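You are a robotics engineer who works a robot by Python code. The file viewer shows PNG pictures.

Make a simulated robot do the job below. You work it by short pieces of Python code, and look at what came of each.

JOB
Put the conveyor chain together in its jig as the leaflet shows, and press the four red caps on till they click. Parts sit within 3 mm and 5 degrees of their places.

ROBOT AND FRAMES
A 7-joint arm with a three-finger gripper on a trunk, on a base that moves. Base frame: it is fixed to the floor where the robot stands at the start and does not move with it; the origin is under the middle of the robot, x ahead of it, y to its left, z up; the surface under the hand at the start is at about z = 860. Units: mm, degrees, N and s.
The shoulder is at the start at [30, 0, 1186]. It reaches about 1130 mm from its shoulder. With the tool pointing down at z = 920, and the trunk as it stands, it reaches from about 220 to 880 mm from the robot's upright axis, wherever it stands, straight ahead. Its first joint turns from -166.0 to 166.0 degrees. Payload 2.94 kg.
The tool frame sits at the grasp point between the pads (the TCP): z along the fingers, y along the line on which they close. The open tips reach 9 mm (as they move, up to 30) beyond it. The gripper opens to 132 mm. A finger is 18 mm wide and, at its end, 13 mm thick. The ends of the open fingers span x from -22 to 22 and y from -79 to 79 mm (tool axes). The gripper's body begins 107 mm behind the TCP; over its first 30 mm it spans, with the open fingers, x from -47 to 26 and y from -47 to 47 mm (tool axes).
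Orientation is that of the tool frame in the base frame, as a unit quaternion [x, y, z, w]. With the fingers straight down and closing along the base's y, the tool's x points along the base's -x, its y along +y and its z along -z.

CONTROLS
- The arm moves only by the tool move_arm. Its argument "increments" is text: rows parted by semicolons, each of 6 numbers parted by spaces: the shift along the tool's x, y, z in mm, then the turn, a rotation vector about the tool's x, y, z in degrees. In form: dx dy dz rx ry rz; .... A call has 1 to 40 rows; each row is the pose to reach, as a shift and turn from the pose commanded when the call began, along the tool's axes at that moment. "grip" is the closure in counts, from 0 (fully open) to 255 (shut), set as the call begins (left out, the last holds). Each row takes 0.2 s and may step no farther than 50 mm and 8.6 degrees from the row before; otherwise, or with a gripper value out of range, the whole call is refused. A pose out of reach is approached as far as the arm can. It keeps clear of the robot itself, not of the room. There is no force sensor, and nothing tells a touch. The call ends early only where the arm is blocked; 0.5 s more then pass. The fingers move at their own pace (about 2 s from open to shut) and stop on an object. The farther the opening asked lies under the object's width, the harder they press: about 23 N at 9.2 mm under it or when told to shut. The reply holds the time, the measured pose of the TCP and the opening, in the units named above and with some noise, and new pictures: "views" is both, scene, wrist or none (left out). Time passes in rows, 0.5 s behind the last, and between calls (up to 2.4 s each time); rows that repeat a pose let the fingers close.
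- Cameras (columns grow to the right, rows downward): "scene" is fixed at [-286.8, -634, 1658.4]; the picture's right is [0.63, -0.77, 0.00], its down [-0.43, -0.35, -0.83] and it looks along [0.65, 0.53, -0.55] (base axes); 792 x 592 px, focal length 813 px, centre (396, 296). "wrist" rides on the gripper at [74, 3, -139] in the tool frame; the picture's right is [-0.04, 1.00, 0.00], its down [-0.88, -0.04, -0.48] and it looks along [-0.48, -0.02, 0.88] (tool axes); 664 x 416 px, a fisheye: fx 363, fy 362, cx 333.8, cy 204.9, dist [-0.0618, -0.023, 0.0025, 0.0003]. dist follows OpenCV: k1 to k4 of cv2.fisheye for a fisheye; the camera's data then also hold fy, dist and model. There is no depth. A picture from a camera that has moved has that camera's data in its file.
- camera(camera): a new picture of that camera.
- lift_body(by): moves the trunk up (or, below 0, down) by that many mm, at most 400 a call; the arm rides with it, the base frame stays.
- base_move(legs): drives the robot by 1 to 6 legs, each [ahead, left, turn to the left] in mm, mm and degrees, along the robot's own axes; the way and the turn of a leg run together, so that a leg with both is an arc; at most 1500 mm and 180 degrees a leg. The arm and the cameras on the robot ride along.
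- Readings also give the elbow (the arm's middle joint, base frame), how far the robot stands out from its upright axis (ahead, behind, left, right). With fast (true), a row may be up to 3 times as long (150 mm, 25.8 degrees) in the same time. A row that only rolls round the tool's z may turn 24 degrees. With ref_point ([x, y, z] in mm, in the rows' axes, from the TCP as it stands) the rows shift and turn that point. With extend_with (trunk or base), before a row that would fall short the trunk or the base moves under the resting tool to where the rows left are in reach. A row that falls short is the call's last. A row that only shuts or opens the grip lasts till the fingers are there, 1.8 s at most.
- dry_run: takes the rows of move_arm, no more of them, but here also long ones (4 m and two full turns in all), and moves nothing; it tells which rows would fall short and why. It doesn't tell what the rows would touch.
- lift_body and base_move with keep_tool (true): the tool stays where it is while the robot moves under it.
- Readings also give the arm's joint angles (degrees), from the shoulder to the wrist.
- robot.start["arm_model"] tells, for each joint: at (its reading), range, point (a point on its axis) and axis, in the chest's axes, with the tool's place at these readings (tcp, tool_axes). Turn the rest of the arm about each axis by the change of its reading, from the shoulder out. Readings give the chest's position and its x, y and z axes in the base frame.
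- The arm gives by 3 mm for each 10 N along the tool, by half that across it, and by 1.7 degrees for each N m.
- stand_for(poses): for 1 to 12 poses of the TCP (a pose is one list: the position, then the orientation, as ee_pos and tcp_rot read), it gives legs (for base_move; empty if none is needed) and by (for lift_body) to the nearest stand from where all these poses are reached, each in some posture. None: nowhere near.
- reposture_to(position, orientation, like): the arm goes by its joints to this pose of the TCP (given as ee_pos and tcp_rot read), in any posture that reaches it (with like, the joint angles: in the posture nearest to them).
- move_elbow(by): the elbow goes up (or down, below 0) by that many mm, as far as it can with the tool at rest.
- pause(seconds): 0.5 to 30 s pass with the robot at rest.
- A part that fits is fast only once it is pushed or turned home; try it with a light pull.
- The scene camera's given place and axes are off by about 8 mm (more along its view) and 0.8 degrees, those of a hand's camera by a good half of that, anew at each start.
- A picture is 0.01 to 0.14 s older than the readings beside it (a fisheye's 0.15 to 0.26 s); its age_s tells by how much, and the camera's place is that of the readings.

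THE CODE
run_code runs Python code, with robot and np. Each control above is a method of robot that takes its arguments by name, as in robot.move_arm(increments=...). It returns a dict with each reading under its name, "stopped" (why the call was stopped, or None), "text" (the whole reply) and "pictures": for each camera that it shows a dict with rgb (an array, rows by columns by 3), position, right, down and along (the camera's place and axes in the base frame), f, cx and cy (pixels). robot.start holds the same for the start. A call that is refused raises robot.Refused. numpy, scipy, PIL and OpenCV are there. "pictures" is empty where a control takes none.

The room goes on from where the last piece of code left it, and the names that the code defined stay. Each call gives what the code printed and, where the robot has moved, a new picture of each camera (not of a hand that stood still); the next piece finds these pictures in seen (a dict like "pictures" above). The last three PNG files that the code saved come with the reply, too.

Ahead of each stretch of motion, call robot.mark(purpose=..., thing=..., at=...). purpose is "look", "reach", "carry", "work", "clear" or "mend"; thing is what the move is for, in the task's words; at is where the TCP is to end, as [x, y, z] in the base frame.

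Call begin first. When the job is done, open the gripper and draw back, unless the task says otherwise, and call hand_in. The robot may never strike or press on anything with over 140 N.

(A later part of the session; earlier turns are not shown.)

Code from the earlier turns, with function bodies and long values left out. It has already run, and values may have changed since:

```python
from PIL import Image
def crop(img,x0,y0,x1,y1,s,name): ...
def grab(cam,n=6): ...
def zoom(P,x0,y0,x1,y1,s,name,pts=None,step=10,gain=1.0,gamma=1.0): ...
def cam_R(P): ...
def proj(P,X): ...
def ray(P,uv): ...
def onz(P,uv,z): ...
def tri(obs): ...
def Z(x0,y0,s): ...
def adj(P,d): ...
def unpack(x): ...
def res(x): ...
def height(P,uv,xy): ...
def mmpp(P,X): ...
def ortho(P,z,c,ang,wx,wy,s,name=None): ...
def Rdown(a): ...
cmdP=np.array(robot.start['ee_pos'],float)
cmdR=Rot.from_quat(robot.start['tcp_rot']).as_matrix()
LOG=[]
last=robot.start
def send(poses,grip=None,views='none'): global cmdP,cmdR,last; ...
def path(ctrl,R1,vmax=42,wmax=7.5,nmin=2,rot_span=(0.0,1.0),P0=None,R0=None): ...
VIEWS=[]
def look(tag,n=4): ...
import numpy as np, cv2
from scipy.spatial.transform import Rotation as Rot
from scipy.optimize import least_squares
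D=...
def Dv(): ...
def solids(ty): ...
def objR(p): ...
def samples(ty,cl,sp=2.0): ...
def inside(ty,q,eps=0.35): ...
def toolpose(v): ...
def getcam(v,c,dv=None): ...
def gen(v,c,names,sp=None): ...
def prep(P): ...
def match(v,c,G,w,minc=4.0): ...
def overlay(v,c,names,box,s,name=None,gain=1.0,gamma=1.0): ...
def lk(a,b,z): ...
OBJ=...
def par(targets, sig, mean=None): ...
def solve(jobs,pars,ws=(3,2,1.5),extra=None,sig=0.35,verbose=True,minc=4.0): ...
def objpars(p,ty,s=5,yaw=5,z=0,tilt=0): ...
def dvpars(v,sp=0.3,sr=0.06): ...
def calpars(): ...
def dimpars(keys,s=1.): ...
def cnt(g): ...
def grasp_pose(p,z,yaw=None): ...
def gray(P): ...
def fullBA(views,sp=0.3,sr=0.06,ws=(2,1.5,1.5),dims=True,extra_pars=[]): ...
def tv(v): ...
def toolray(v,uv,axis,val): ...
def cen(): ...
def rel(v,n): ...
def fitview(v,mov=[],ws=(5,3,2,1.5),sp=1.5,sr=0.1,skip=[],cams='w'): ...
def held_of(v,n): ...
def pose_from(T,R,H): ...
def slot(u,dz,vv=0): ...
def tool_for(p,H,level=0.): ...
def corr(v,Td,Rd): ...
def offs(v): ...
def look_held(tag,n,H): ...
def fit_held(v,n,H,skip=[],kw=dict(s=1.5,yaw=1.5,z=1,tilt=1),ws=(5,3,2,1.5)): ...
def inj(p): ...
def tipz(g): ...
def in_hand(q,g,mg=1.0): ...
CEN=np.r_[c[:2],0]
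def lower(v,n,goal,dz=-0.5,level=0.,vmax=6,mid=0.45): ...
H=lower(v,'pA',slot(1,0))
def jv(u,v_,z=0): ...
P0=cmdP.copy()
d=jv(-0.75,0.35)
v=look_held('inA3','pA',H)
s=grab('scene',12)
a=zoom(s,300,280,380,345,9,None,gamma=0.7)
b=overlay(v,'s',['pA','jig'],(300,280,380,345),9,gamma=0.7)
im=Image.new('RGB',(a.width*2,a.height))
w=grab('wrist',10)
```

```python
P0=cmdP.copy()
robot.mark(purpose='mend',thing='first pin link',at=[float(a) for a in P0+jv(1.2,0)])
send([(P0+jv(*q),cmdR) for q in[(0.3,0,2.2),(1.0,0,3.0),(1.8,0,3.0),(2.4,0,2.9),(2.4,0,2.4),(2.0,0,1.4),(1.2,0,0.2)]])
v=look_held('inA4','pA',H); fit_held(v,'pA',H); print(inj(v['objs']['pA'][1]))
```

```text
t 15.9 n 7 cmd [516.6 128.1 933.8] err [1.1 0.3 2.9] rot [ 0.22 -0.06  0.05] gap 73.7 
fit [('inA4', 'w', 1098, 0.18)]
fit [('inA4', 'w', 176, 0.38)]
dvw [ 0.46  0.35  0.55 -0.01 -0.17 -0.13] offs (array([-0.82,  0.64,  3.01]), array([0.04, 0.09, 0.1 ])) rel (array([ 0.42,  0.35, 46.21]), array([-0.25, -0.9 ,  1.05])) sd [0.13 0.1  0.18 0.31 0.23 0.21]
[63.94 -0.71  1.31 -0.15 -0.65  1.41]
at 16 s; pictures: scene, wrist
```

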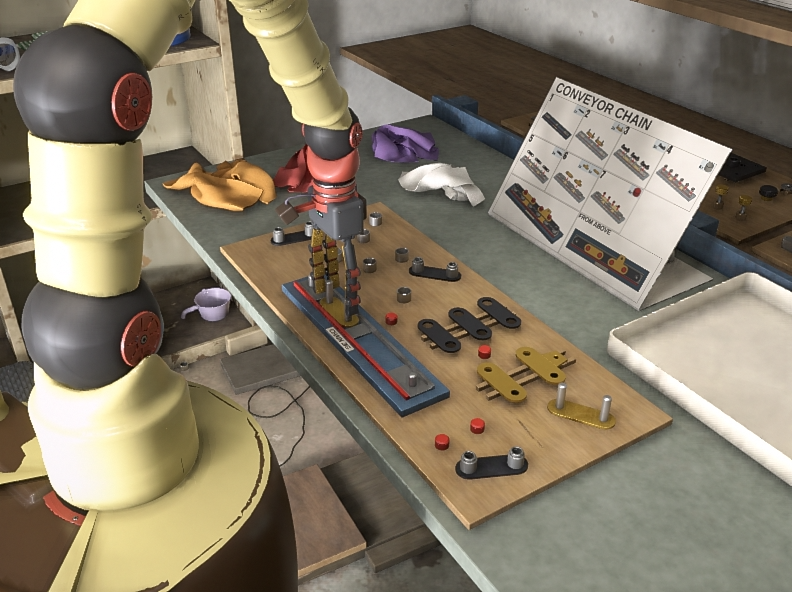

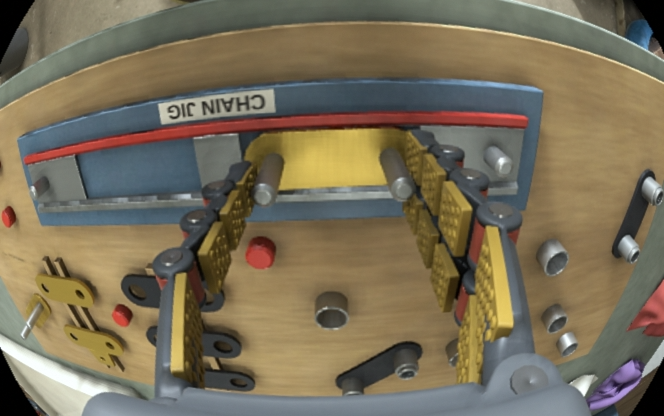

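```python
def release(thing,gap,up=45,vmax=25):
    robot.mark(purpose='clear',thing=thing,at=[float(a) for a in cmdP+[0,0,up]])
    send([(cmdP.copy(),cmdR)]+path([cmdP+[0,0,up]],cmdR,vmax=vmax),grip=cnt(gap))
def after(tag,n,goal,kw=dict(s=1.5,yaw=2,z=2,tilt=2),cams='ws',skip=[]):
    OBJ[n]=(OBJ[n][0],goal.copy()); v=look(tag); v['objs']=dict(OBJ)
    solve([(v,'w',[m for m in OBJ if m!=n and m not in skip])],dvpars(v,1.5,0.1),ws=(5,3,2,1.5))
    x,e=solve([(v,c,[n]) for c in cams],objpars(OBJ[n][1],OBJ[n][0],**kw),ws=(3,2,1.5,1.5))
    print('offs',offs(v),n,inj(OBJ[n][1]),'sd',np.round(e,2)); return v
release('first pin link',92)
v=after('relA','pA',slot(1,0))
a=overlay(v,'w',['pA','jig'],(200,60,480,200),3); b=zoom(v['s'],300,280,380,345,6.4,None,gamma=0.7)
im=Image.new('RGB',(a.width+b.width,a.height)); im.paste(a,(0,0)); im.paste(b,(a.width,0)); im.save('a.png')
```

```text
t 17.6 n 3 cmd [516.6 128.1 978.8] err [-1.6 -0.6  2.6] rot [-0.13 -0.11  0.05] gap 91.3 
fit [('relA', 'w', 1451, 0.2)]
fit [('relA', 'w', 188, 0.19), ('relA', 's', 87, 0.18)]
offs (array([-1.56, -1.07,  2.2 ]), array([ 0.34, -0.28,  0.09])) pA [ 6.387e+01 -7.400e-01  3.700e-01 -2.900e-01 -2.100e-01 -3.000e-02] sd [0.09 0.07 0.14 0.21 0.18 0.2 ]
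at 18 s; pictures: scene, wrist, a.png
```

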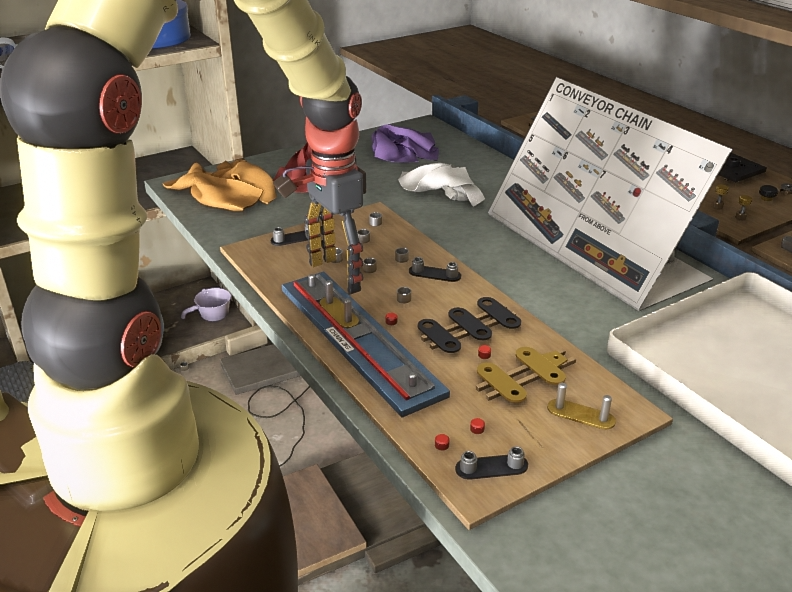

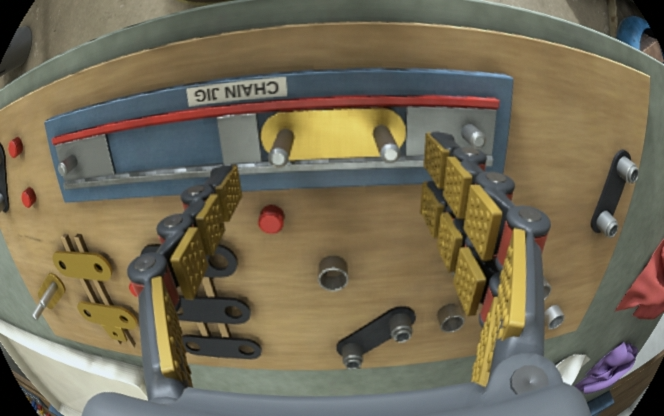

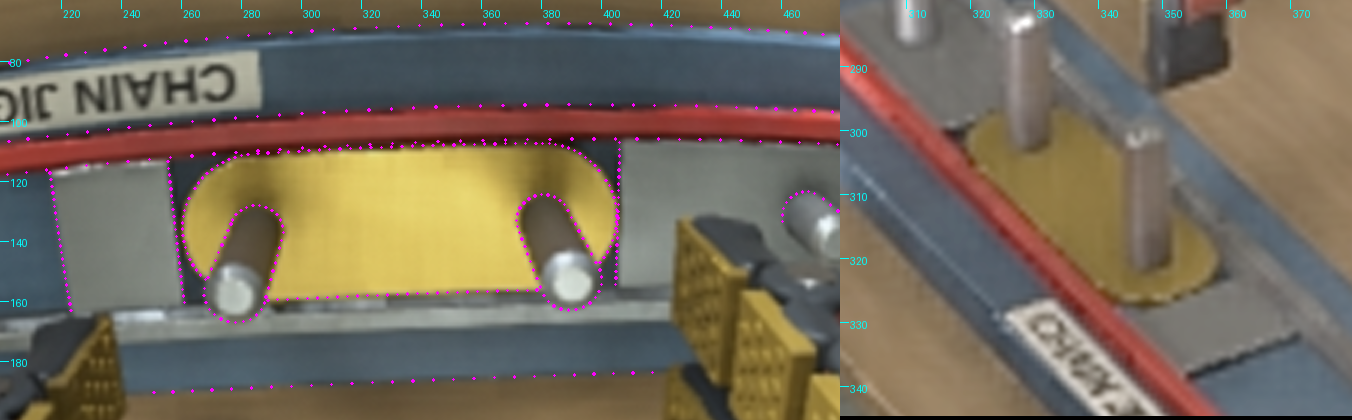

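```python
np.set_printoptions(suppress=True,linewidth=160)
def arc(P1,R1,up=0,dn=30,h0=45,h1=45,vmax=44,acc=13,dec=6.5,wmax=8.0,vend=2.0):
    P0=cmdP.copy();R0=cmdR.copy(); ez=np.array([0,0,1.]); a=P0+up*ez; b=P1+dn*ez
    t=np.linspace(0,1,300)[:,None]; top=max(a[2]+h0,b[2]+h1) if h0>0 else None
    c1=a+h0*ez if h0>0 else a+(b+h1*ez-a)*0.3; c2=b+h1*ez
    B=(1-t)**3*a+3*t*(1-t)**2*c1+3*t*t*(1-t)*c2+t**3*b
    l=np.linspace(0,1,40)[:,None]; C=np.vstack([P0+l*(a-P0),B,b+l*(P1-b)])
    s=np.r_[0,np.cumsum(np.linalg.norm(np.diff(C,axis=0),axis=1)+1e-6)]; L=s[-1]; sa,sb_=s[39],s[340]
    rv=Rot.from_matrix(R1@R0.T).as_rotvec(); ang=np.degrees(np.linalg.norm(rv))
    ss=np.linspace(0,L,2000); vm=min(vmax,wmax*(sb_-sa)/max(ang,1e-3)/1.2)
    vel=np.minimum(vm,np.minimum(np.sqrt(9+2*acc*ss),np.sqrt(vend**2+2*dec*(L-ss)))); tt=np.r_[0,np.cumsum(np.diff(ss)/vel[1:])]
    N=int(np.ceil(tt[-1])); sk=np.interp(np.arange(1,N+1)/N*tt[-1],tt,ss)
    f=np.clip((sk-sa)/(sb_-sa),0,1); f=0.6*f+0.4*(3*f*f-2*f**3)
    return [(np.array([np.interp(x,s,C[:,k]) for k in range(3)]),Rot.from_rotvec(rv*k).as_matrix()@R0) for x,k in zip(sk,f)]
OFFP=np.array([-1.6,0.9,1.6]); OFFR=Rot.from_rotvec(np.radians([0.15,-0.15,0.1])).as_matrix()
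def ff(Td,Rd): return Td-OFFP,OFFR.T@Rd
def reach(n,thing,ztcp,gap,yaw=None,dn=35,**kw):
    Td,Rd=grasp_pose(OBJ[n][1],ztcp,yaw); Pc,Rc=ff(Td,Rd)
    robot.mark(purpose='reach',thing=thing,at=[float(a) for a in Td])
    kw.setdefault('h0',15)
    send(arc(Pc,Rc,dn=dn,**kw),grip=None if gap is None else cnt(gap))
    v=look('at'+n); v['objs']=dict(OBJ); solve([(v,'w',list(OBJ))],dvpars(v,1.5,0.1),ws=(5,3,2,1.5))
    print('offs',offs(v),'rel',rel(v,n)); return v
def close(n,gap,kw=dict(s=3,yaw=3,z=1,tilt=1),ws=(5,3,2,1.5)):
    send([(cmdP.copy(),cmdR)],grip=cnt(gap))
    v=look('grip'+n); v['objs']=dict(OBJ); v['objs'][n]=(OBJ[n][0],OBJ[n][1].copy())
    solve([(v,'w',[m for m in OBJ if m!=n])],dvpars(v,1.5,0.1),ws=(5,3,2,1.5))
    x,e=solve([(v,'w',[n])],objpars(v['objs'][n][1],OBJ[n][0],**kw),ws=ws)
    print('offs',offs(v),'rel',rel(v,n),'moved',np.round(v['objs'][n][1]-OBJ[n][1],2)); return v,held_of(v,n)
def carry(n,thing,H,goal,hover,up=35,dn=15,level=0.,fkw=None,skip=[],**kw):
    Td,Rd=tool_for(goal+[0,0,hover,0,0,0],H,level); Pc,Rc=ff(Td,Rd)
    robot.mark(purpose='carry',thing=thing,at=[float(a) for a in Td-[0,0,hover]])
    send(arc(Pc,Rc,up=up,dn=dn,**kw))
    return check('hov'+n,n,H,fkw,skip)
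def check(tag,n,H,fkw=None,skip=[]):
    v=look_held(tag,n,H); fit_held(v,n,H,skip=skip,**({} if fkw is None else dict(kw=fkw))); print('in jig',inj(v['objs'][n][1])); return v
print([ (np.round(p,0),) for p,_ in arc(*ff(*grasp_pose(OBJ['pB'][1],921)),dn=35,h0=15)])
v=reach('pB','second pin link',921,None)
```

```text
[(array([517., 120., 982.]),), (array([519.,  99., 985.]),), (array([523.,  66., 987.]),), (array([527.,  25., 989.]),), (array([531., -17., 990.]),), (array([535., -58., 990.]),), (array([ 540., -100.,  989.]),), (array([ 544., -142.,  987.]),), (array([ 548., -184.,  984.]),), (array([ 552., -223.,  980.]),), (array([ 555., -256.,  975.]),), (array([ 558., -283.,  967.]),), (array([ 559., -296.,  951.]),), (array([ 559., -296.,  934.]),), (array([ 559., -296.,  924.]),), (array([ 559., -296.,  919.]),)]
t 21.7 n 16 cmd [ 559.3 -295.7  919.4] err [-0.6 -0.   2.3] rot [ 0.16 -0.26 -0.14] gap 91.3 
fit [('atpB', 'w', 778, 0.17)]
offs (array([-2.31, -0.29,  2.62]), array([ 0.3 , -0.12, -0.06])) rel (array([-0.97,  0.86, 46.16]), array([ 0.16, -0.  ,  0.15]))
at 22 s; pictures: scene, wrist
```

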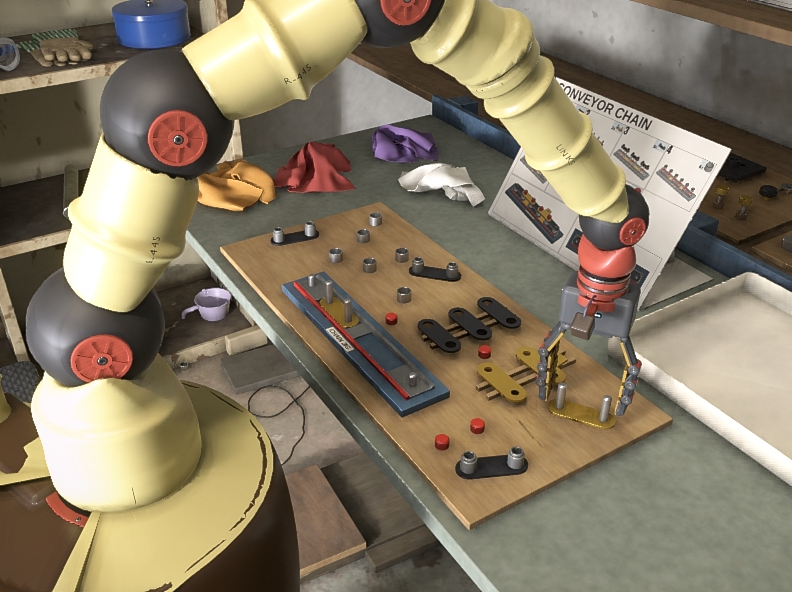

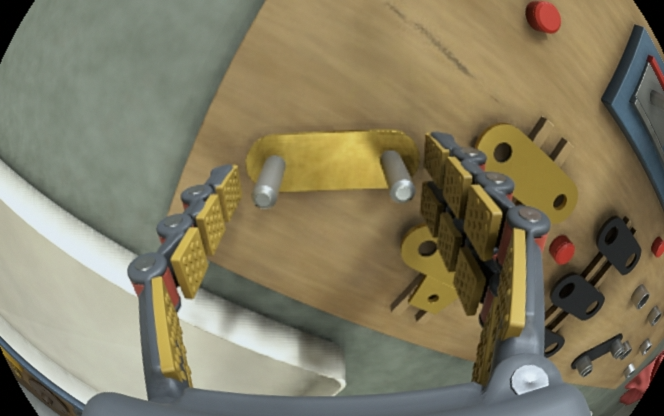

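```python
v,H=close('pB',63)
if 70<last['finger_gap']<77:
    v=carry('pB','second pin link',H,slot(-1,0),8)
    overlay(v,'w',list(OBJ),(130,70,520,230),3,'a.png')
```

```text
t 22.7 n 1 cmd [ 559.3 -295.7  919.4] err [-0.4  1.6  2.5] rot [ 0.26 -0.14 -0.14] gap 73.6 
fit [('grippB', 'w', 565, 0.13)]
fit [('grippB', 'w', 179, 0.2)]
offs (array([-2.16,  1.83,  3.09]), array([ 0.33, -0.03, -0.02])) rel (array([-0.26,  0.78, 46.73]), array([0.75, 0.19, 0.15])) moved [-0.6   1.88 -0.11  0.63  0.08 -0.1 ]
t 26.5 n 14 cmd [474.7   7.5 942.4] err [-0.5  2.   1.5] rot [-0.02  0.23 -0.04] gap 63.1 
fit [('hovpB', 'w', 1420, 0.2)]
fit [('hovpB', 'w', 84, 0.24)]
dvw [ 0.27 -0.57 -0.4  -0.02 -0.07 -0.06] offs (array([-2.45,  3.58,  1.58]), array([-0.01,  0.24, -0.01])) rel (array([-0.3 ,  0.27, 48.09]), array([ 0.84, -0.65,  0.14])) sd [0.2  0.32 0.25 0.58 0.46 0.42]
in jig [-61.72   1.9    6.62  -0.02  -0.07   1.05]
at 27 s; pictures: scene, wrist, a.png
```

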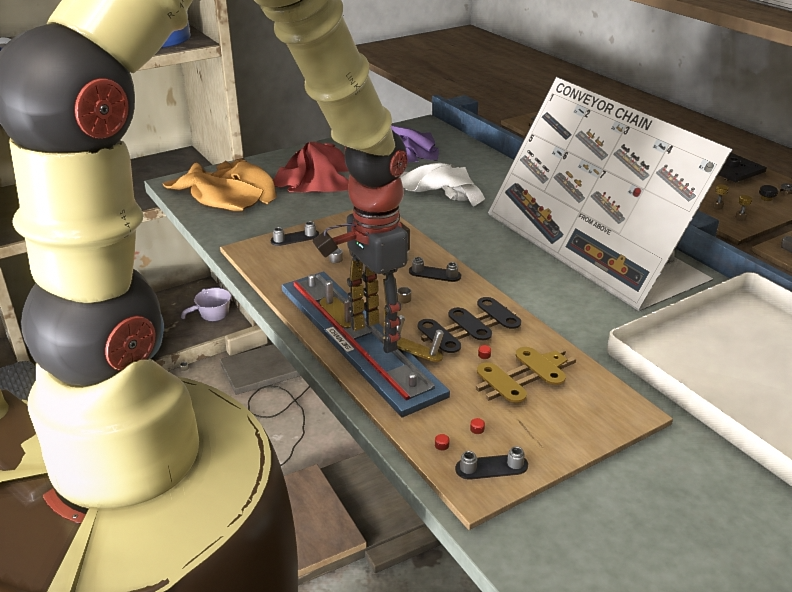

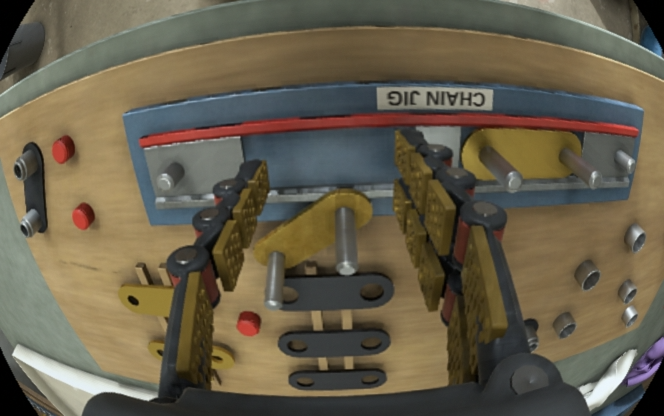

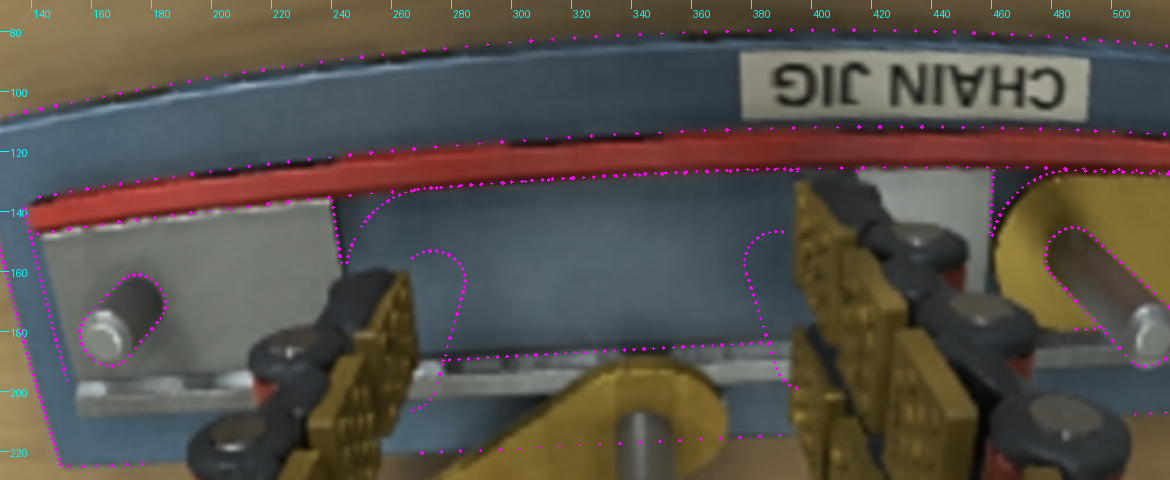

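```python
vg=VIEWS[-2]
a=zoom(vg['w'],210,110,450,240,3.2,None); b=zoom(v['s'],375,305,470,385,7,None,gamma=0.75); c=zoom(v['w'],220,150,440,335,3.5,None,gamma=0.75)
im=Image.new('RGB',(1440,1070)); im.paste(a,(0,0)); im.paste(b,(775,0)); im.paste(c,(0,420)); im.save('a.png')
Pw=getcam(v,'w'); Ps=getcam(v,'s')
Xm,e=tri([(Ps,np.array([441.,331.5])),(Pw,np.array([274.,302.]))]); print(Xm,e)
print(last['text'])
```

```text
[543.03590706 -57.8211999  919.35350469] [array([-0.6,  0.9]), array([0.3, 2.5])]
time: 26.5
ee_pos: [474.2, 9.5, 943.9]
tcp_rot: [0.171, 0.985, -0.002, -0.003]
finger_gap: 63.1
joint angles: [-1.2, 5.9, 35.2, 109.4, -0.3, 29.6, 21.2]
elbow: [231.0, 3.1, 1554.3]
joints allow a turn about the tool's z of: [150.0, -190.0]
trunk travel left (down, up): [-250.0, 290.0]
robot x, y, heading: [0.5, 0.2, -0.2]
stands out: [528.0, 270.0, 275.0, 270.0]
chest position: [4.5, 1.9, 1188.4]
chest axes: [[1.0, 0.0, -0.0039], [0.0, 1.0, -0.0009], [0.0039, 0.0009, 1.0]]
at 27 s; pictures: a.png
```

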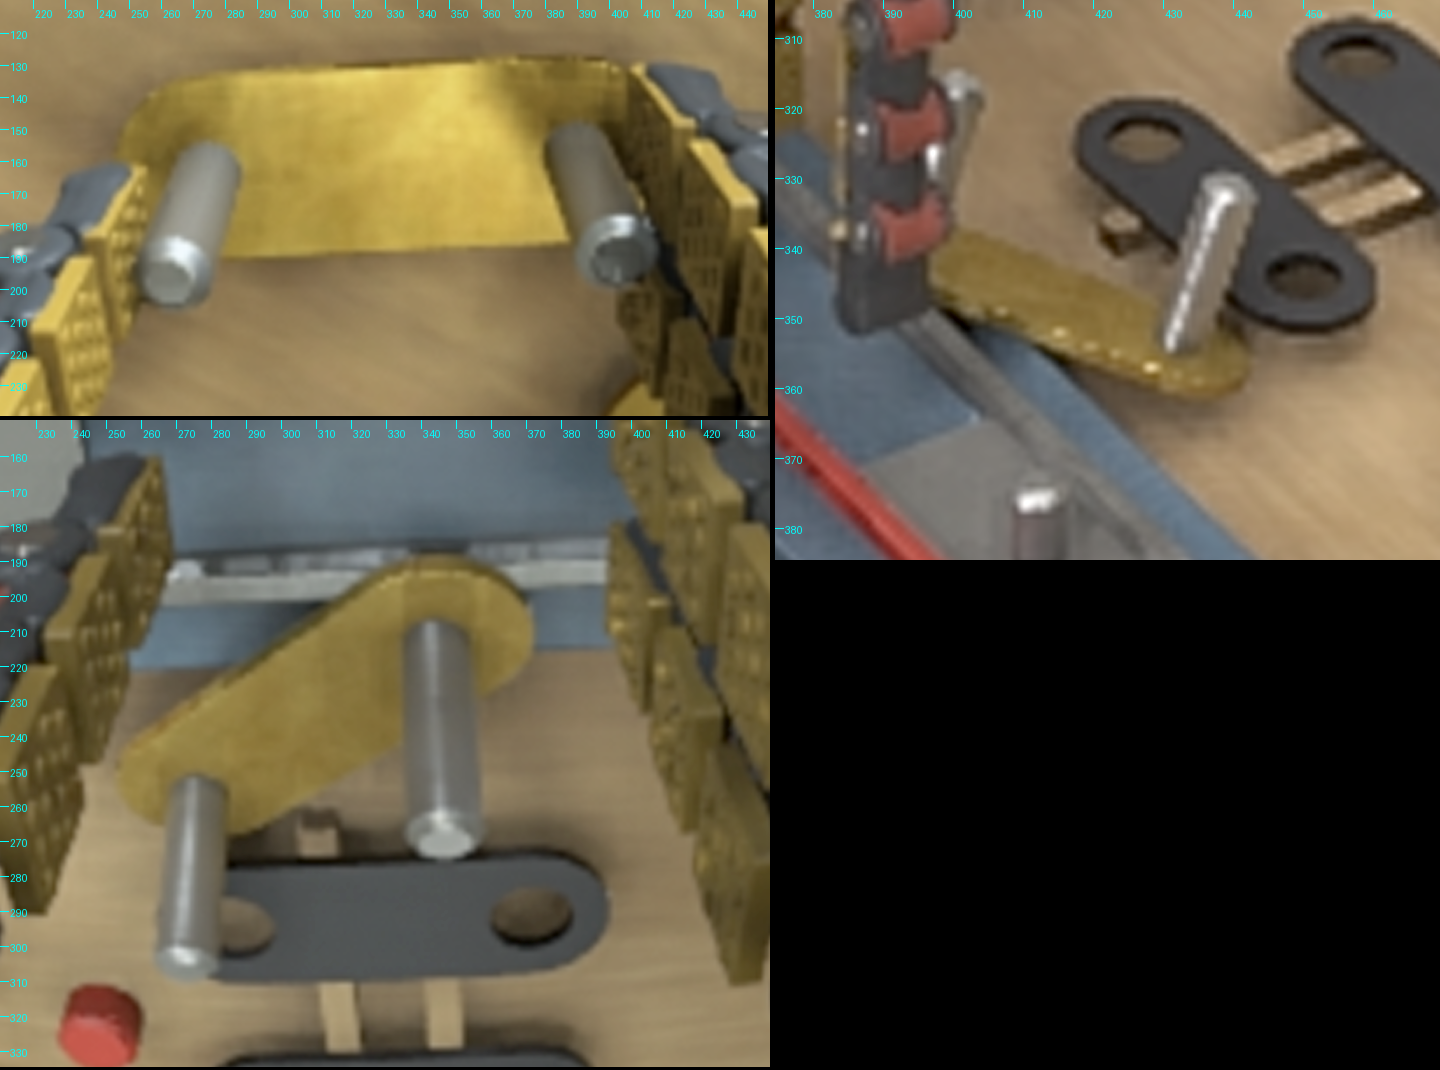

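```python
hp=D['pitch']/2
ob=[(Pw,(hp,0,D['ph']),(346.8,269.6)),(Pw,(-hp,0,D['ph']),(273.1,304.5)),(Pw,(hp,0,4),(344.5,214)),(Pw,(-hp,0,4),(276,257.4)),(Ps,(-hp,0,D['ph']),(439.3,331.4)),(Ps,(hp,0,D['ph']),(401.3,316.4)),(Ps,(-hp,0,4),(433.6,352.9))]
o=least_squares(lambda p:np.concatenate([proj(P,p[:3]+objR(p)@np.array(q))-uv for P,q,uv in ob]),[520,-20,885,105,0,0]); print(o.x,np.round(o.fun,1))
OBJ['pB']=('pin',o.x.copy()); v['objs']=dict(OBJ)
solve([(v,'w',[m for m in OBJ if m!='pB'])],dvpars(v,1.5,0.1),ws=(3,2,1.5))
x,e=solve([(v,'w',['pB']),(v,'s',['pB'])],objpars(OBJ['pB'][1],'pin',s=3,yaw=3,z=3,tilt=3),ws=(3,2,1.5,1.5)); p=OBJ['pB'][1]; print(np.round(p,2),inj(p),e)
Ro=objR(p); print(Ro)
for q in [(hp,0,0),(-hp,0,0),(hp,0,44.8),(-hp,0,44.8)]: print(np.round(p[:3]+Ro@q,1))
# have the neighbours moved?
for n in ['i1','i2','i3','c2','c1']:
    q=OBJ[n][1].copy(); vv=dict(v); vv['objs']=dict(OBJ); vv['objs'][n]=(OBJ[n][0],q); solve([(vv,'w',[n]),(vv,'s',[n])],objpars(q,OBJ[n][0]),verbose=False); print(n,np.round(q-OBJ[n][1],2))
overlay(v,'w',list(OBJ),(220,150,440,400),4,'a.png');
```

```text
[519.11895287 -24.67146641 885.71835019 110.89162601   5.71856758  15.58608447] [ 0.3 -0.5 -1.2  2.3  0.3 -0.3  0.9 -1.1  0.8 -0.2  0.4  0.7 -0.6  1. ]
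fit [('hovpB', 'w', 1397, 0.19)]
fit [('hovpB', 'w', 228, 0.19), ('hovpB', 's', 71, 0.14)]
[517.21 -24.16 887.75 111.87   6.02  17.51] [-80.06 -51.62  -1.53  40.68   6.02  17.51] [0.1520764  0.09843871 0.12908987 0.22303398 0.13961829 0.20619128]
[[-0.34047861 -0.89102432  0.30024984]
 [ 0.91702021 -0.3852268  -0.10331623]
 [ 0.20772156  0.24015821  0.9482488 ]]
[506.4   4.8 894.3]
[528.  -53.2 881.2]
[519.9   0.2 936.8]
[541.4 -57.8 923.7]
i1 [0.02 0.12 0.   0.11 0.   0.  ]
i2 [ 0.03  0.07  0.   -0.04  0.    0.  ]
i3 [0.04 0.05 0.   0.09 0.   0.  ]
c2 [-0.03 -0.18  0.    0.    0.    0.  ]
Traceback (most recent call last):
  File "code30", line 12, in <module>
    q=OBJ[n][1].copy(); vv=dict(v); vv['objs']=dict(OBJ); vv['objs'][n]=(OBJ[n][0],q); solve([(vv,'w',[n]),(vv,'s',[n])],objpars(q,OBJ[n][0]),verbose=False); print(n,np.round(q-OBJ[n][1],2))
                                                                                       ~~~~~^^^^^^^^^^^^^^^^^^^^^^^^^^^^^^^^^^^^^^^^^^^^^^^^^^^^^^^^^^^^^^^^
ValueError: need at least one array to concatenate
at 27 s; pictures: none, as the robot has not moved
```

```python
def arc(P1,R1,up=0,dn=30,h0=45,h1=45,vmax=44,acc=13,dec=6.5,wmax=8.0,vend=2.0,e0=(0,0,1.),e1=(0,0,1.)):
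    P0=cmdP.copy();R0=cmdR.copy(); e0=np.array(e0,float); e1=np.array(e1,float); a=P0+up*e0; b=P1+dn*e1
    t=np.linspace(0,1,300)[:,None]
    c1=a+h0*e0; c2=b+h1*e1
    B=(1-t)**3*a+3*t*(1-t)**2*c1+3*t*t*(1-t)*c2+t**3*b
    l=np.linspace(0,1,40)[:,None]; C=np.vstack([P0+l*(a-P0),B,b+l*(P1-b)])
    s=np.r_[0,np.cumsum(np.linalg.norm(np.diff(C,axis=0),axis=1)+1e-6)]; L=s[-1]; sa,sb_=s[39],s[340]
    rv=Rot.from_matrix(R1@R0.T).as_rotvec(); ang=np.degrees(np.linalg.norm(rv))
    ss=np.linspace(0,L,2000); vr=wmax*(sb_-sa)/max(ang,1e-3)/1.2
    dist=np.maximum(0,np.maximum(sa-ss,ss-sb_)); vm=np.minimum(vmax,np.sqrt(vr**2+2*dec*dist))
    vel=np.minimum(vm,np.minimum(np.sqrt(9+2*acc*ss),np.sqrt(vend**2+2*dec*(L-ss)))); tt=np.r_[0,np.cumsum(np.diff(ss)/vel[1:])]
    N=int(np.ceil(tt[-1])); sk=np.interp(np.arange(1,N+1)/N*tt[-1],tt,ss)
    f=np.clip((sk-sa)/(sb_-sa),0,1); f=0.6*f+0.4*(3*f*f-2*f**3)
    return [(np.array([np.interp(x,s,C[:,k]) for k in range(3)]),Rot.from_rotvec(rv*k).as_matrix()@R0) for x,k in zip(sk,f)]
p=OBJ['pB'][1]; Ro=objR(p); Rd=Ro@Rdown(0); Td=p[:3]+Ro@[0,0,42.]-Rd@CEN
Pc,Rc=corr(v,Td,Rd)
pl=arc(Pc,Rc,up=30,dn=38,h0=12,h1=12,e1=Ro[:,2])
# clearance of the fingers from the link's pins on the way
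pins=np.array([p[:3]+Ro@[s*hp,0,z] for s in(-1,1) for z in np.arange(5,46,2)])
for P_,R_ in pl:
    print(np.round(P_), [mg for mg in(6,8,10,14,20) if in_hand((pins-P_)@R_,92,mg).any() ][:1],[mg for mg in(6,8,10,14,20) if in_hand((pins-P_)@R_,63,mg).any() ][:1])
```

```text
[475.   8. 951.] [] []
[475.   8. 968.] [] []
[480.   4. 977.] [] []
[490.  -2. 978.] [] []
[501.  -8. 977.] [] []
[511. -15. 976.] [] [20]
[521. -21. 974.] [] [20]
[531. -28. 971.] [] [20]
[541. -34. 967.] [20] [20]
[541. -35. 956.] [10] [6]
[536. -33. 941.] [10] [6]
[533. -32. 931.] [10] [6]
[532. -32. 926.] [10] [6]
at 27 s; pictures: none, as the robot has not moved
```

```python
robot.mark(purpose='mend',thing='second pin link',at=[float(a) for a in Td])
send(pl,grip=cnt(92))
v=look('atpB2'); v['objs']=dict(OBJ); solve([(v,'w',list(OBJ))],dvpars(v,1.5,0.1),ws=(5,3,2,1.5)); print('offs',offs(v),'rel',rel(v,'pB'))
overlay(v,'w',list(OBJ),(200,90,460,250),3.5,'a.png');
```

```text
t 29.4 n 13 cmd [531.8 -31.7 926.2] err [ 0.3 -1.2  0.1] rot [0.18 0.33 0.05] gap 91.3 
fit [('atpB2', 'w', 1195, 0.29)]
offs (array([-0.81,  0.24,  2.97]), array([0.11, 0.27, 0.09])) rel (array([-0.17,  3.25, 44.16]), array([-0.13,  0.01,  0.1 ]))
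at 29 s; pictures: scene, wrist, a.png
```

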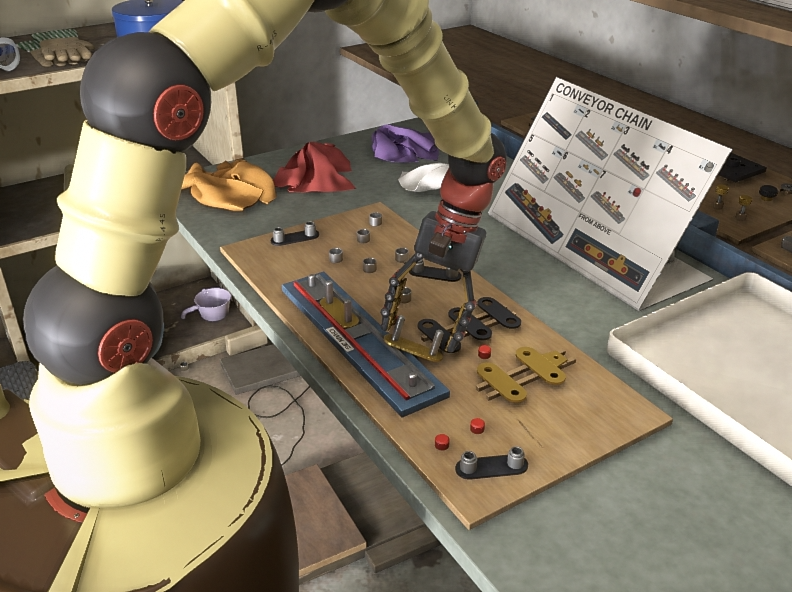

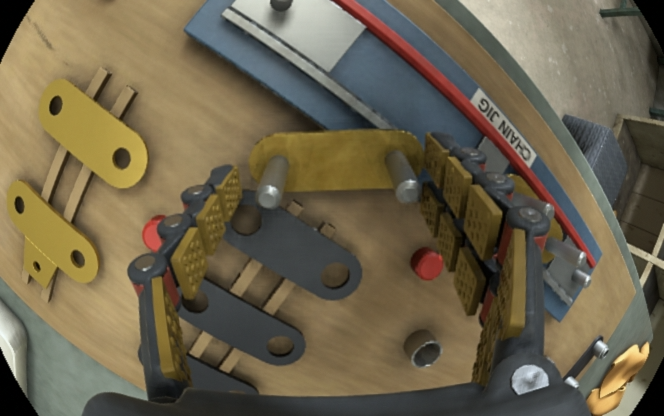

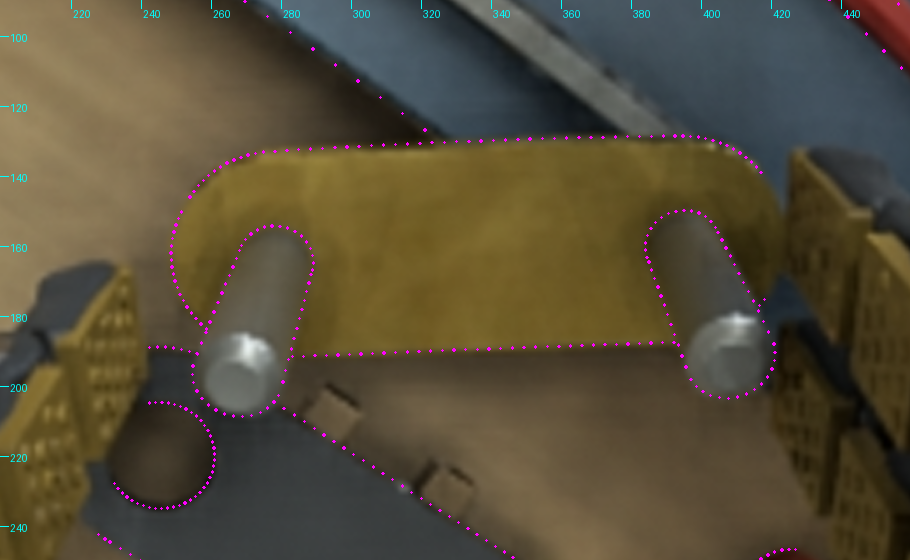

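```python
def close(n,gap,kw=dict(s=3,yaw=3,z=1,tilt=1),ws=(5,3,2,1.5),shift=None,hold=4):
    if shift is None: send([(cmdP.copy(),cmdR)],grip=cnt(gap))
    else: send([(cmdP+cmdR@np.array(shift,float),cmdR)]*hold,grip=cnt(gap))
    v=look('grip'+n); v['objs']=dict(OBJ); v['objs'][n]=(OBJ[n][0],OBJ[n][1].copy())
    solve([(v,'w',[m for m in OBJ if m!=n])],dvpars(v,1.5,0.1),ws=(5,3,2,1.5))
    x,e=solve([(v,'w',[n])],objpars(v['objs'][n][1],OBJ[n][0],**kw),ws=ws)
    print('offs',offs(v),'rel',rel(v,n),'moved',np.round(v['objs'][n][1]-OBJ[n][1],2)); return v,held_of(v,n)
v,H=close('pB',63,shift=(-0.1,2.5,1.5),kw=dict(s=3,yaw=3,z=2,tilt=2),hold=5)
overlay(v,'w',list(OBJ),(200,90,460,250),3.5,'a.png');
```

```text
t 31.3 n 5 cmd [530.6 -29.2 925.3] err [-0.3  0.7  2.1] rot [0.09 0.2  0.06] gap 73.7 
fit [('grippB', 'w', 1023, 0.29)]
fit [('grippB', 'w', 163, 0.21)]
offs (array([-1.95,  0.86,  2.44]), array([0.06, 0.28, 0.08])) rel (array([-0.24,  0.81, 41.61]), array([ 0.82, -0.03,  0.1 ])) moved [-0.68  0.6   0.42  0.93 -0.06  0.04]
at 31 s; pictures: scene, wrist, a.png
```

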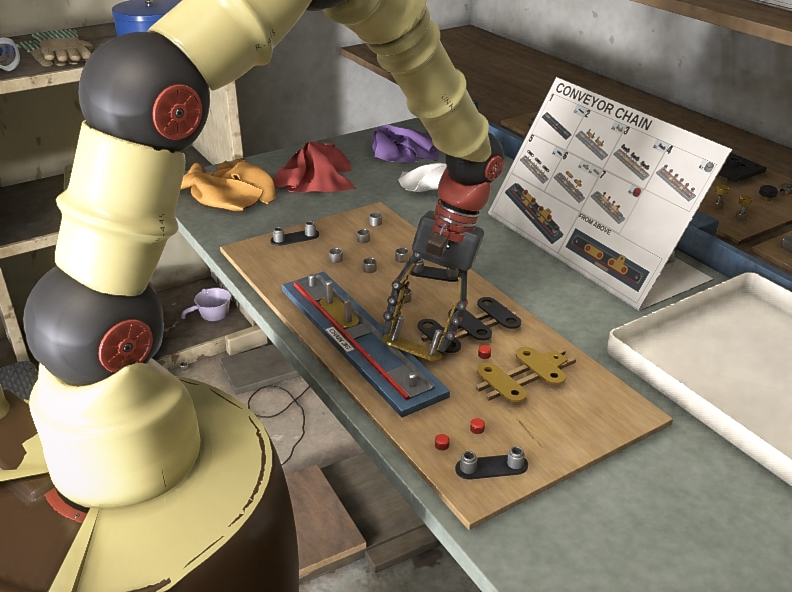

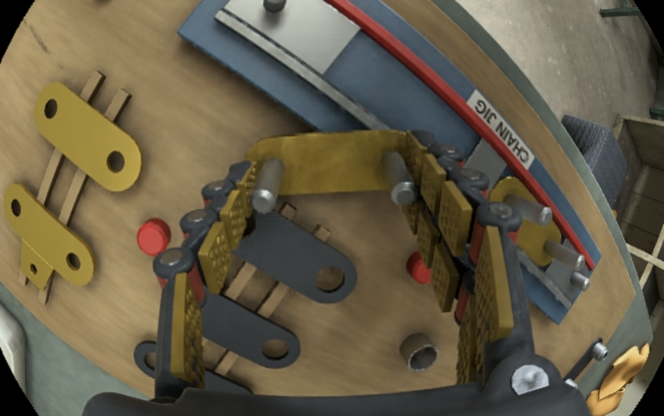

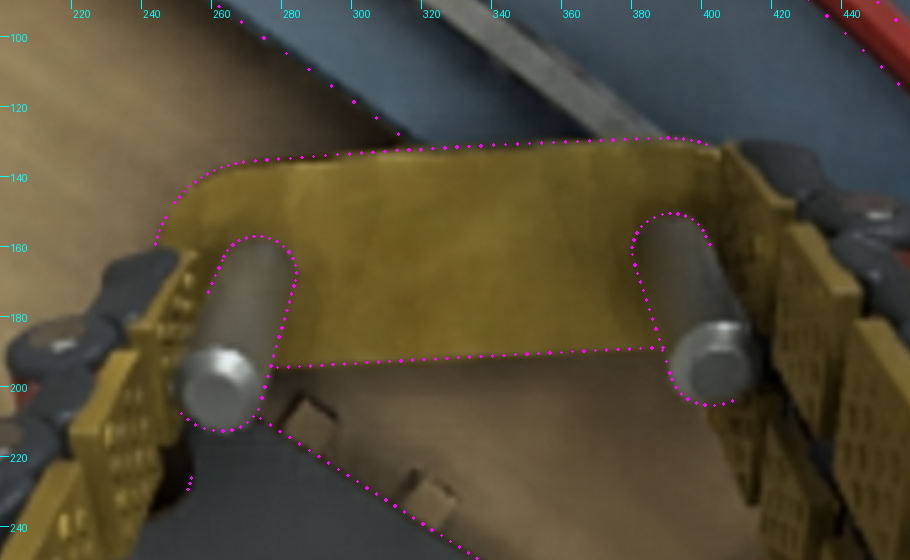

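```python
v=carry('pB','second pin link',H,slot(-1,0),8,up=24,dn=12,h0=10,h1=10)
overlay(v,'w',list(OBJ),(130,70,520,230),3,'a.png');
```

```text
t 33.9 n 11 cmd [474.7   7.5 937.3] err [-2.2  0.1  2.1] rot [0.12 0.32 0.28] gap 73.7 
fit [('hovpB', 'w', 1334, 0.17)]
fit [('hovpB', 'w', 173, 0.2)]
dvw [ 0.42  0.05 -1.27  0.03 -0.09 -0.  ] offs (array([-2.83,  0.19,  3.19]), array([0.21, 0.21, 0.27])) rel (array([-0.28,  0.77, 41.7 ]), array([ 0.86, -0.05,  0.08])) sd [0.11 0.1  0.15 0.29 0.24 0.21]
in jig [-64.4    1.15   9.5    0.21  -0.     0.44]
at 34 s; pictures: scene, wrist, a.png
```

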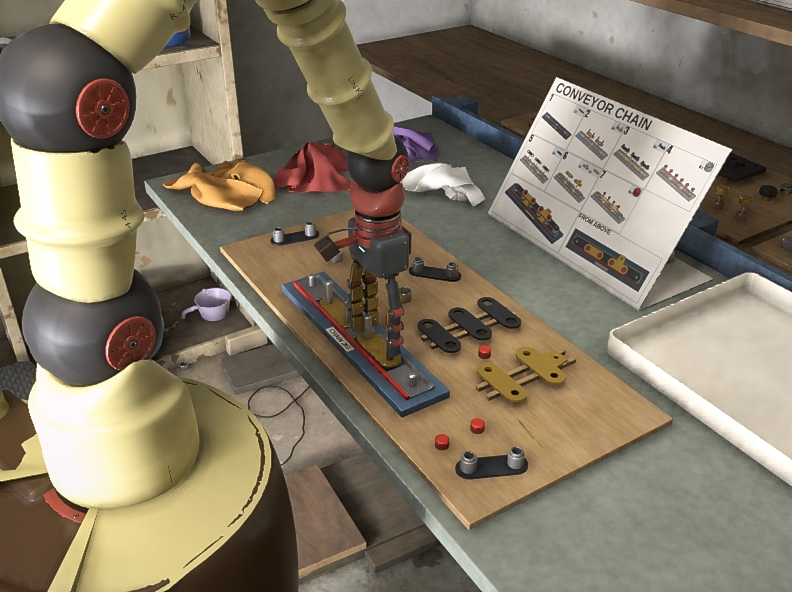

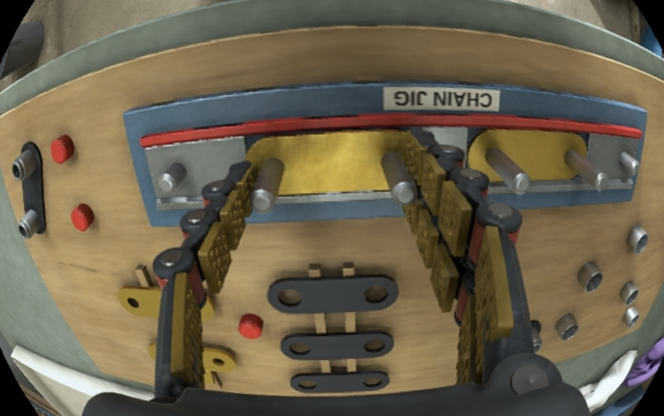

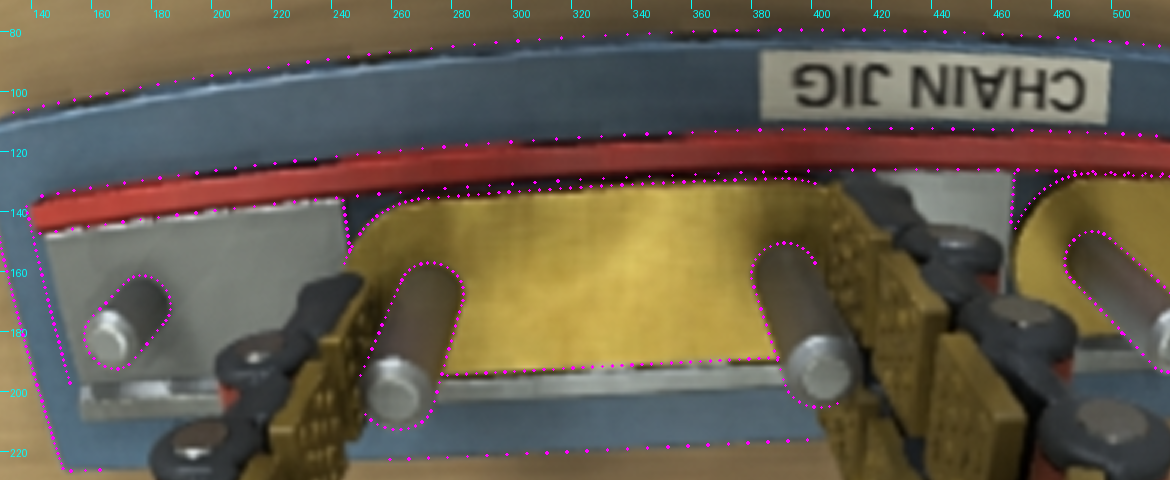

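```python
def nudge(v,n,goal,dz,level=0.,zs=(0.15,0.5,0.85,1.0),extra=(0,0,0)):
    H=held_of(v,n); Td,Rd=tool_for(goal+[0,0,dz,0,0,0],H,level); Pc,Rc=corr(v,Td,Rd); Pc=Pc+np.array(extra,float)
    z0=cmdP[2]; rv=Rot.from_matrix(Rc@cmdR.T).as_rotvec(); P0=cmdP.copy(); R0=cmdR.copy(); pl=[]
    for i,k in enumerate(zs):
        f=0.75 if (i==0 and len(zs)>2) else 1.
        pl.append((np.r_[(P0+(Pc-P0)*f)[:2],z0+(Pc[2]-z0)*k],Rot.from_rotvec(rv*f).as_matrix()@R0))
    send(pl); return H
g=slot(-63.0/D['pitch'],0,-0.2)
H=nudge(v,'pB',g,5.2); v=check('lowB','pB',H)
```

```text
t 34.9 n 4 cmd [476.2   8.4 933. ] err [-1.3  0.8  3.2] rot [ 0.17 -0.01  0.01] gap 73.7 
fit [('lowB', 'w', 1300, 0.16)]
fit [('lowB', 'w', 171, 0.31)]
dvw [-0.24  0.23  1.61 -0.05 -0.09 -0.04] offs (array([-1.95,  1.7 ,  2.74]), array([ 0.15, -0.05, -0.04])) rel (array([-0.55,  0.72, 41.95]), array([ 0.57, -0.2 ,  0.35])) sd [0.13 0.11 0.17 0.32 0.26 0.22]
in jig [-61.33  -1.01   4.51  -0.59  -0.31   0.04]
at 35 s; pictures: scene, wrist
```

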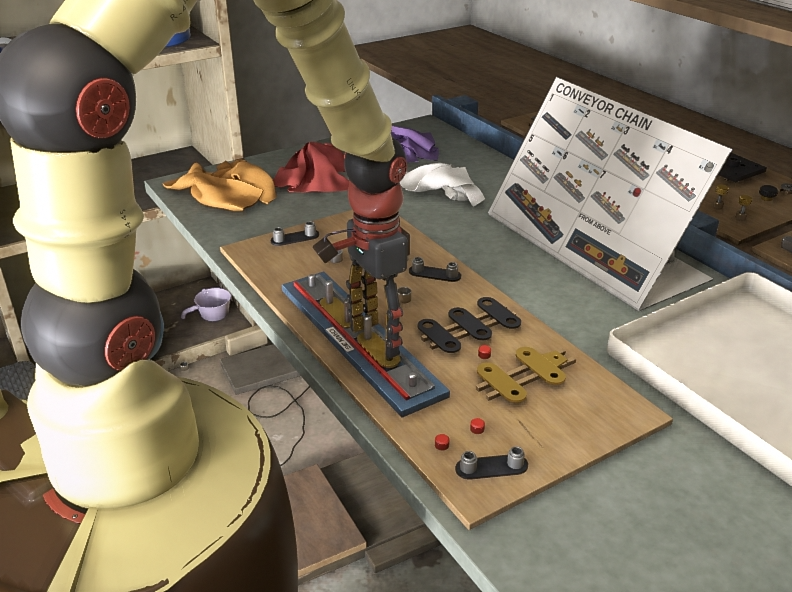

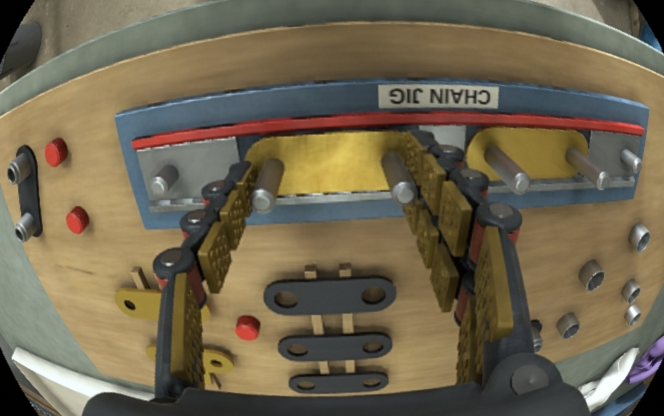

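```python
def wait(s=0.6):
    global last
    last=robot.pause(seconds=s); print('t',last['time'],'err',np.round(np.array(last['ee_pos'])-cmdP,1),'gap',last['finger_gap'])
wait(0.7); v=check('lowB2','pB',H)
```

```text
t 35.6 err [-1.2  0.7  3.2] gap 73.7
fit [('lowB2', 'w', 1320, 0.17)]
fit [('lowB2', 'w', 171, 0.31)]
dvw [-0.48 -0.35  0.33  0.   -0.03 -0.02] offs (array([-1.82,  1.6 ,  2.59]), array([0.33, 0.04, 0.12])) rel (array([-0.47,  0.77, 41.82]), array([ 0.62, -0.19,  0.28])) sd [0.13 0.11 0.17 0.31 0.26 0.21]
in jig [-61.22  -0.98   4.48  -0.39  -0.08   0.1 ]
at 36 s; pictures: scene, wrist
```

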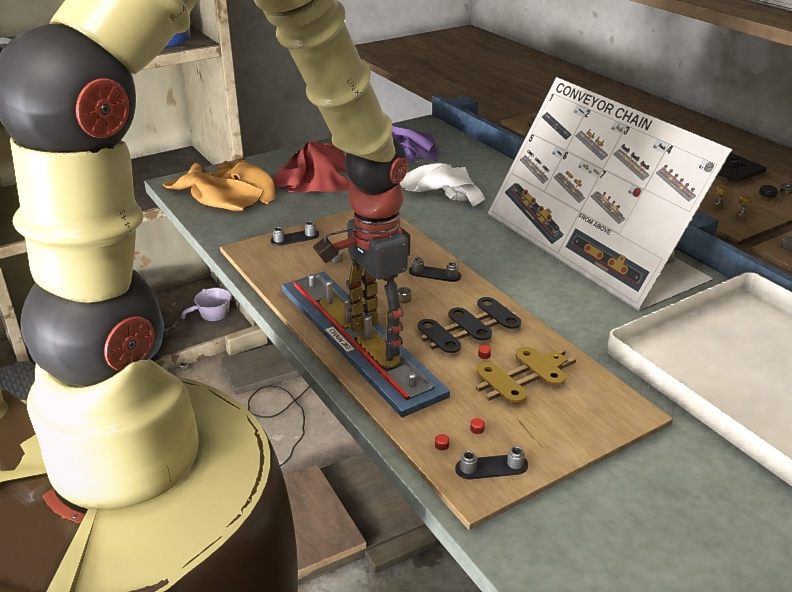

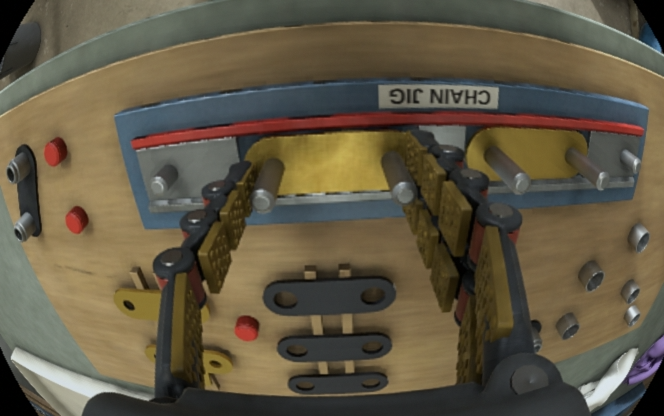

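```python
H=nudge(v,'pB',g,-0.2,zs=(-0.1,-0.1,0.05,0.3,0.65,1.0)); v=check('inB','pB',H)
```

```text
t 37.0 n 6 cmd [475.    7.1 928.3] err [-1.8  0.3  3.6] rot [ 0.01  0.21 -0.26] gap 73.7 
fit [('inB', 'w', 1261, 0.16)]
fit [('inB', 'w', 176, 0.39)]
dvw [-0.85 -0.58 -0.05 -0.02 -0.04 -0.05] offs (array([-1.34,  0.57,  3.61]), array([ 0.03,  0.28, -0.08])) rel (array([-0.55,  0.73, 42.05]), array([ 0.56, -0.24,  0.42])) sd [0.13 0.11 0.18 0.32 0.26 0.23]
in jig [-64.13  -0.96   0.58  -0.26  -0.61   0.61]
at 37 s; pictures: scene, wrist
```

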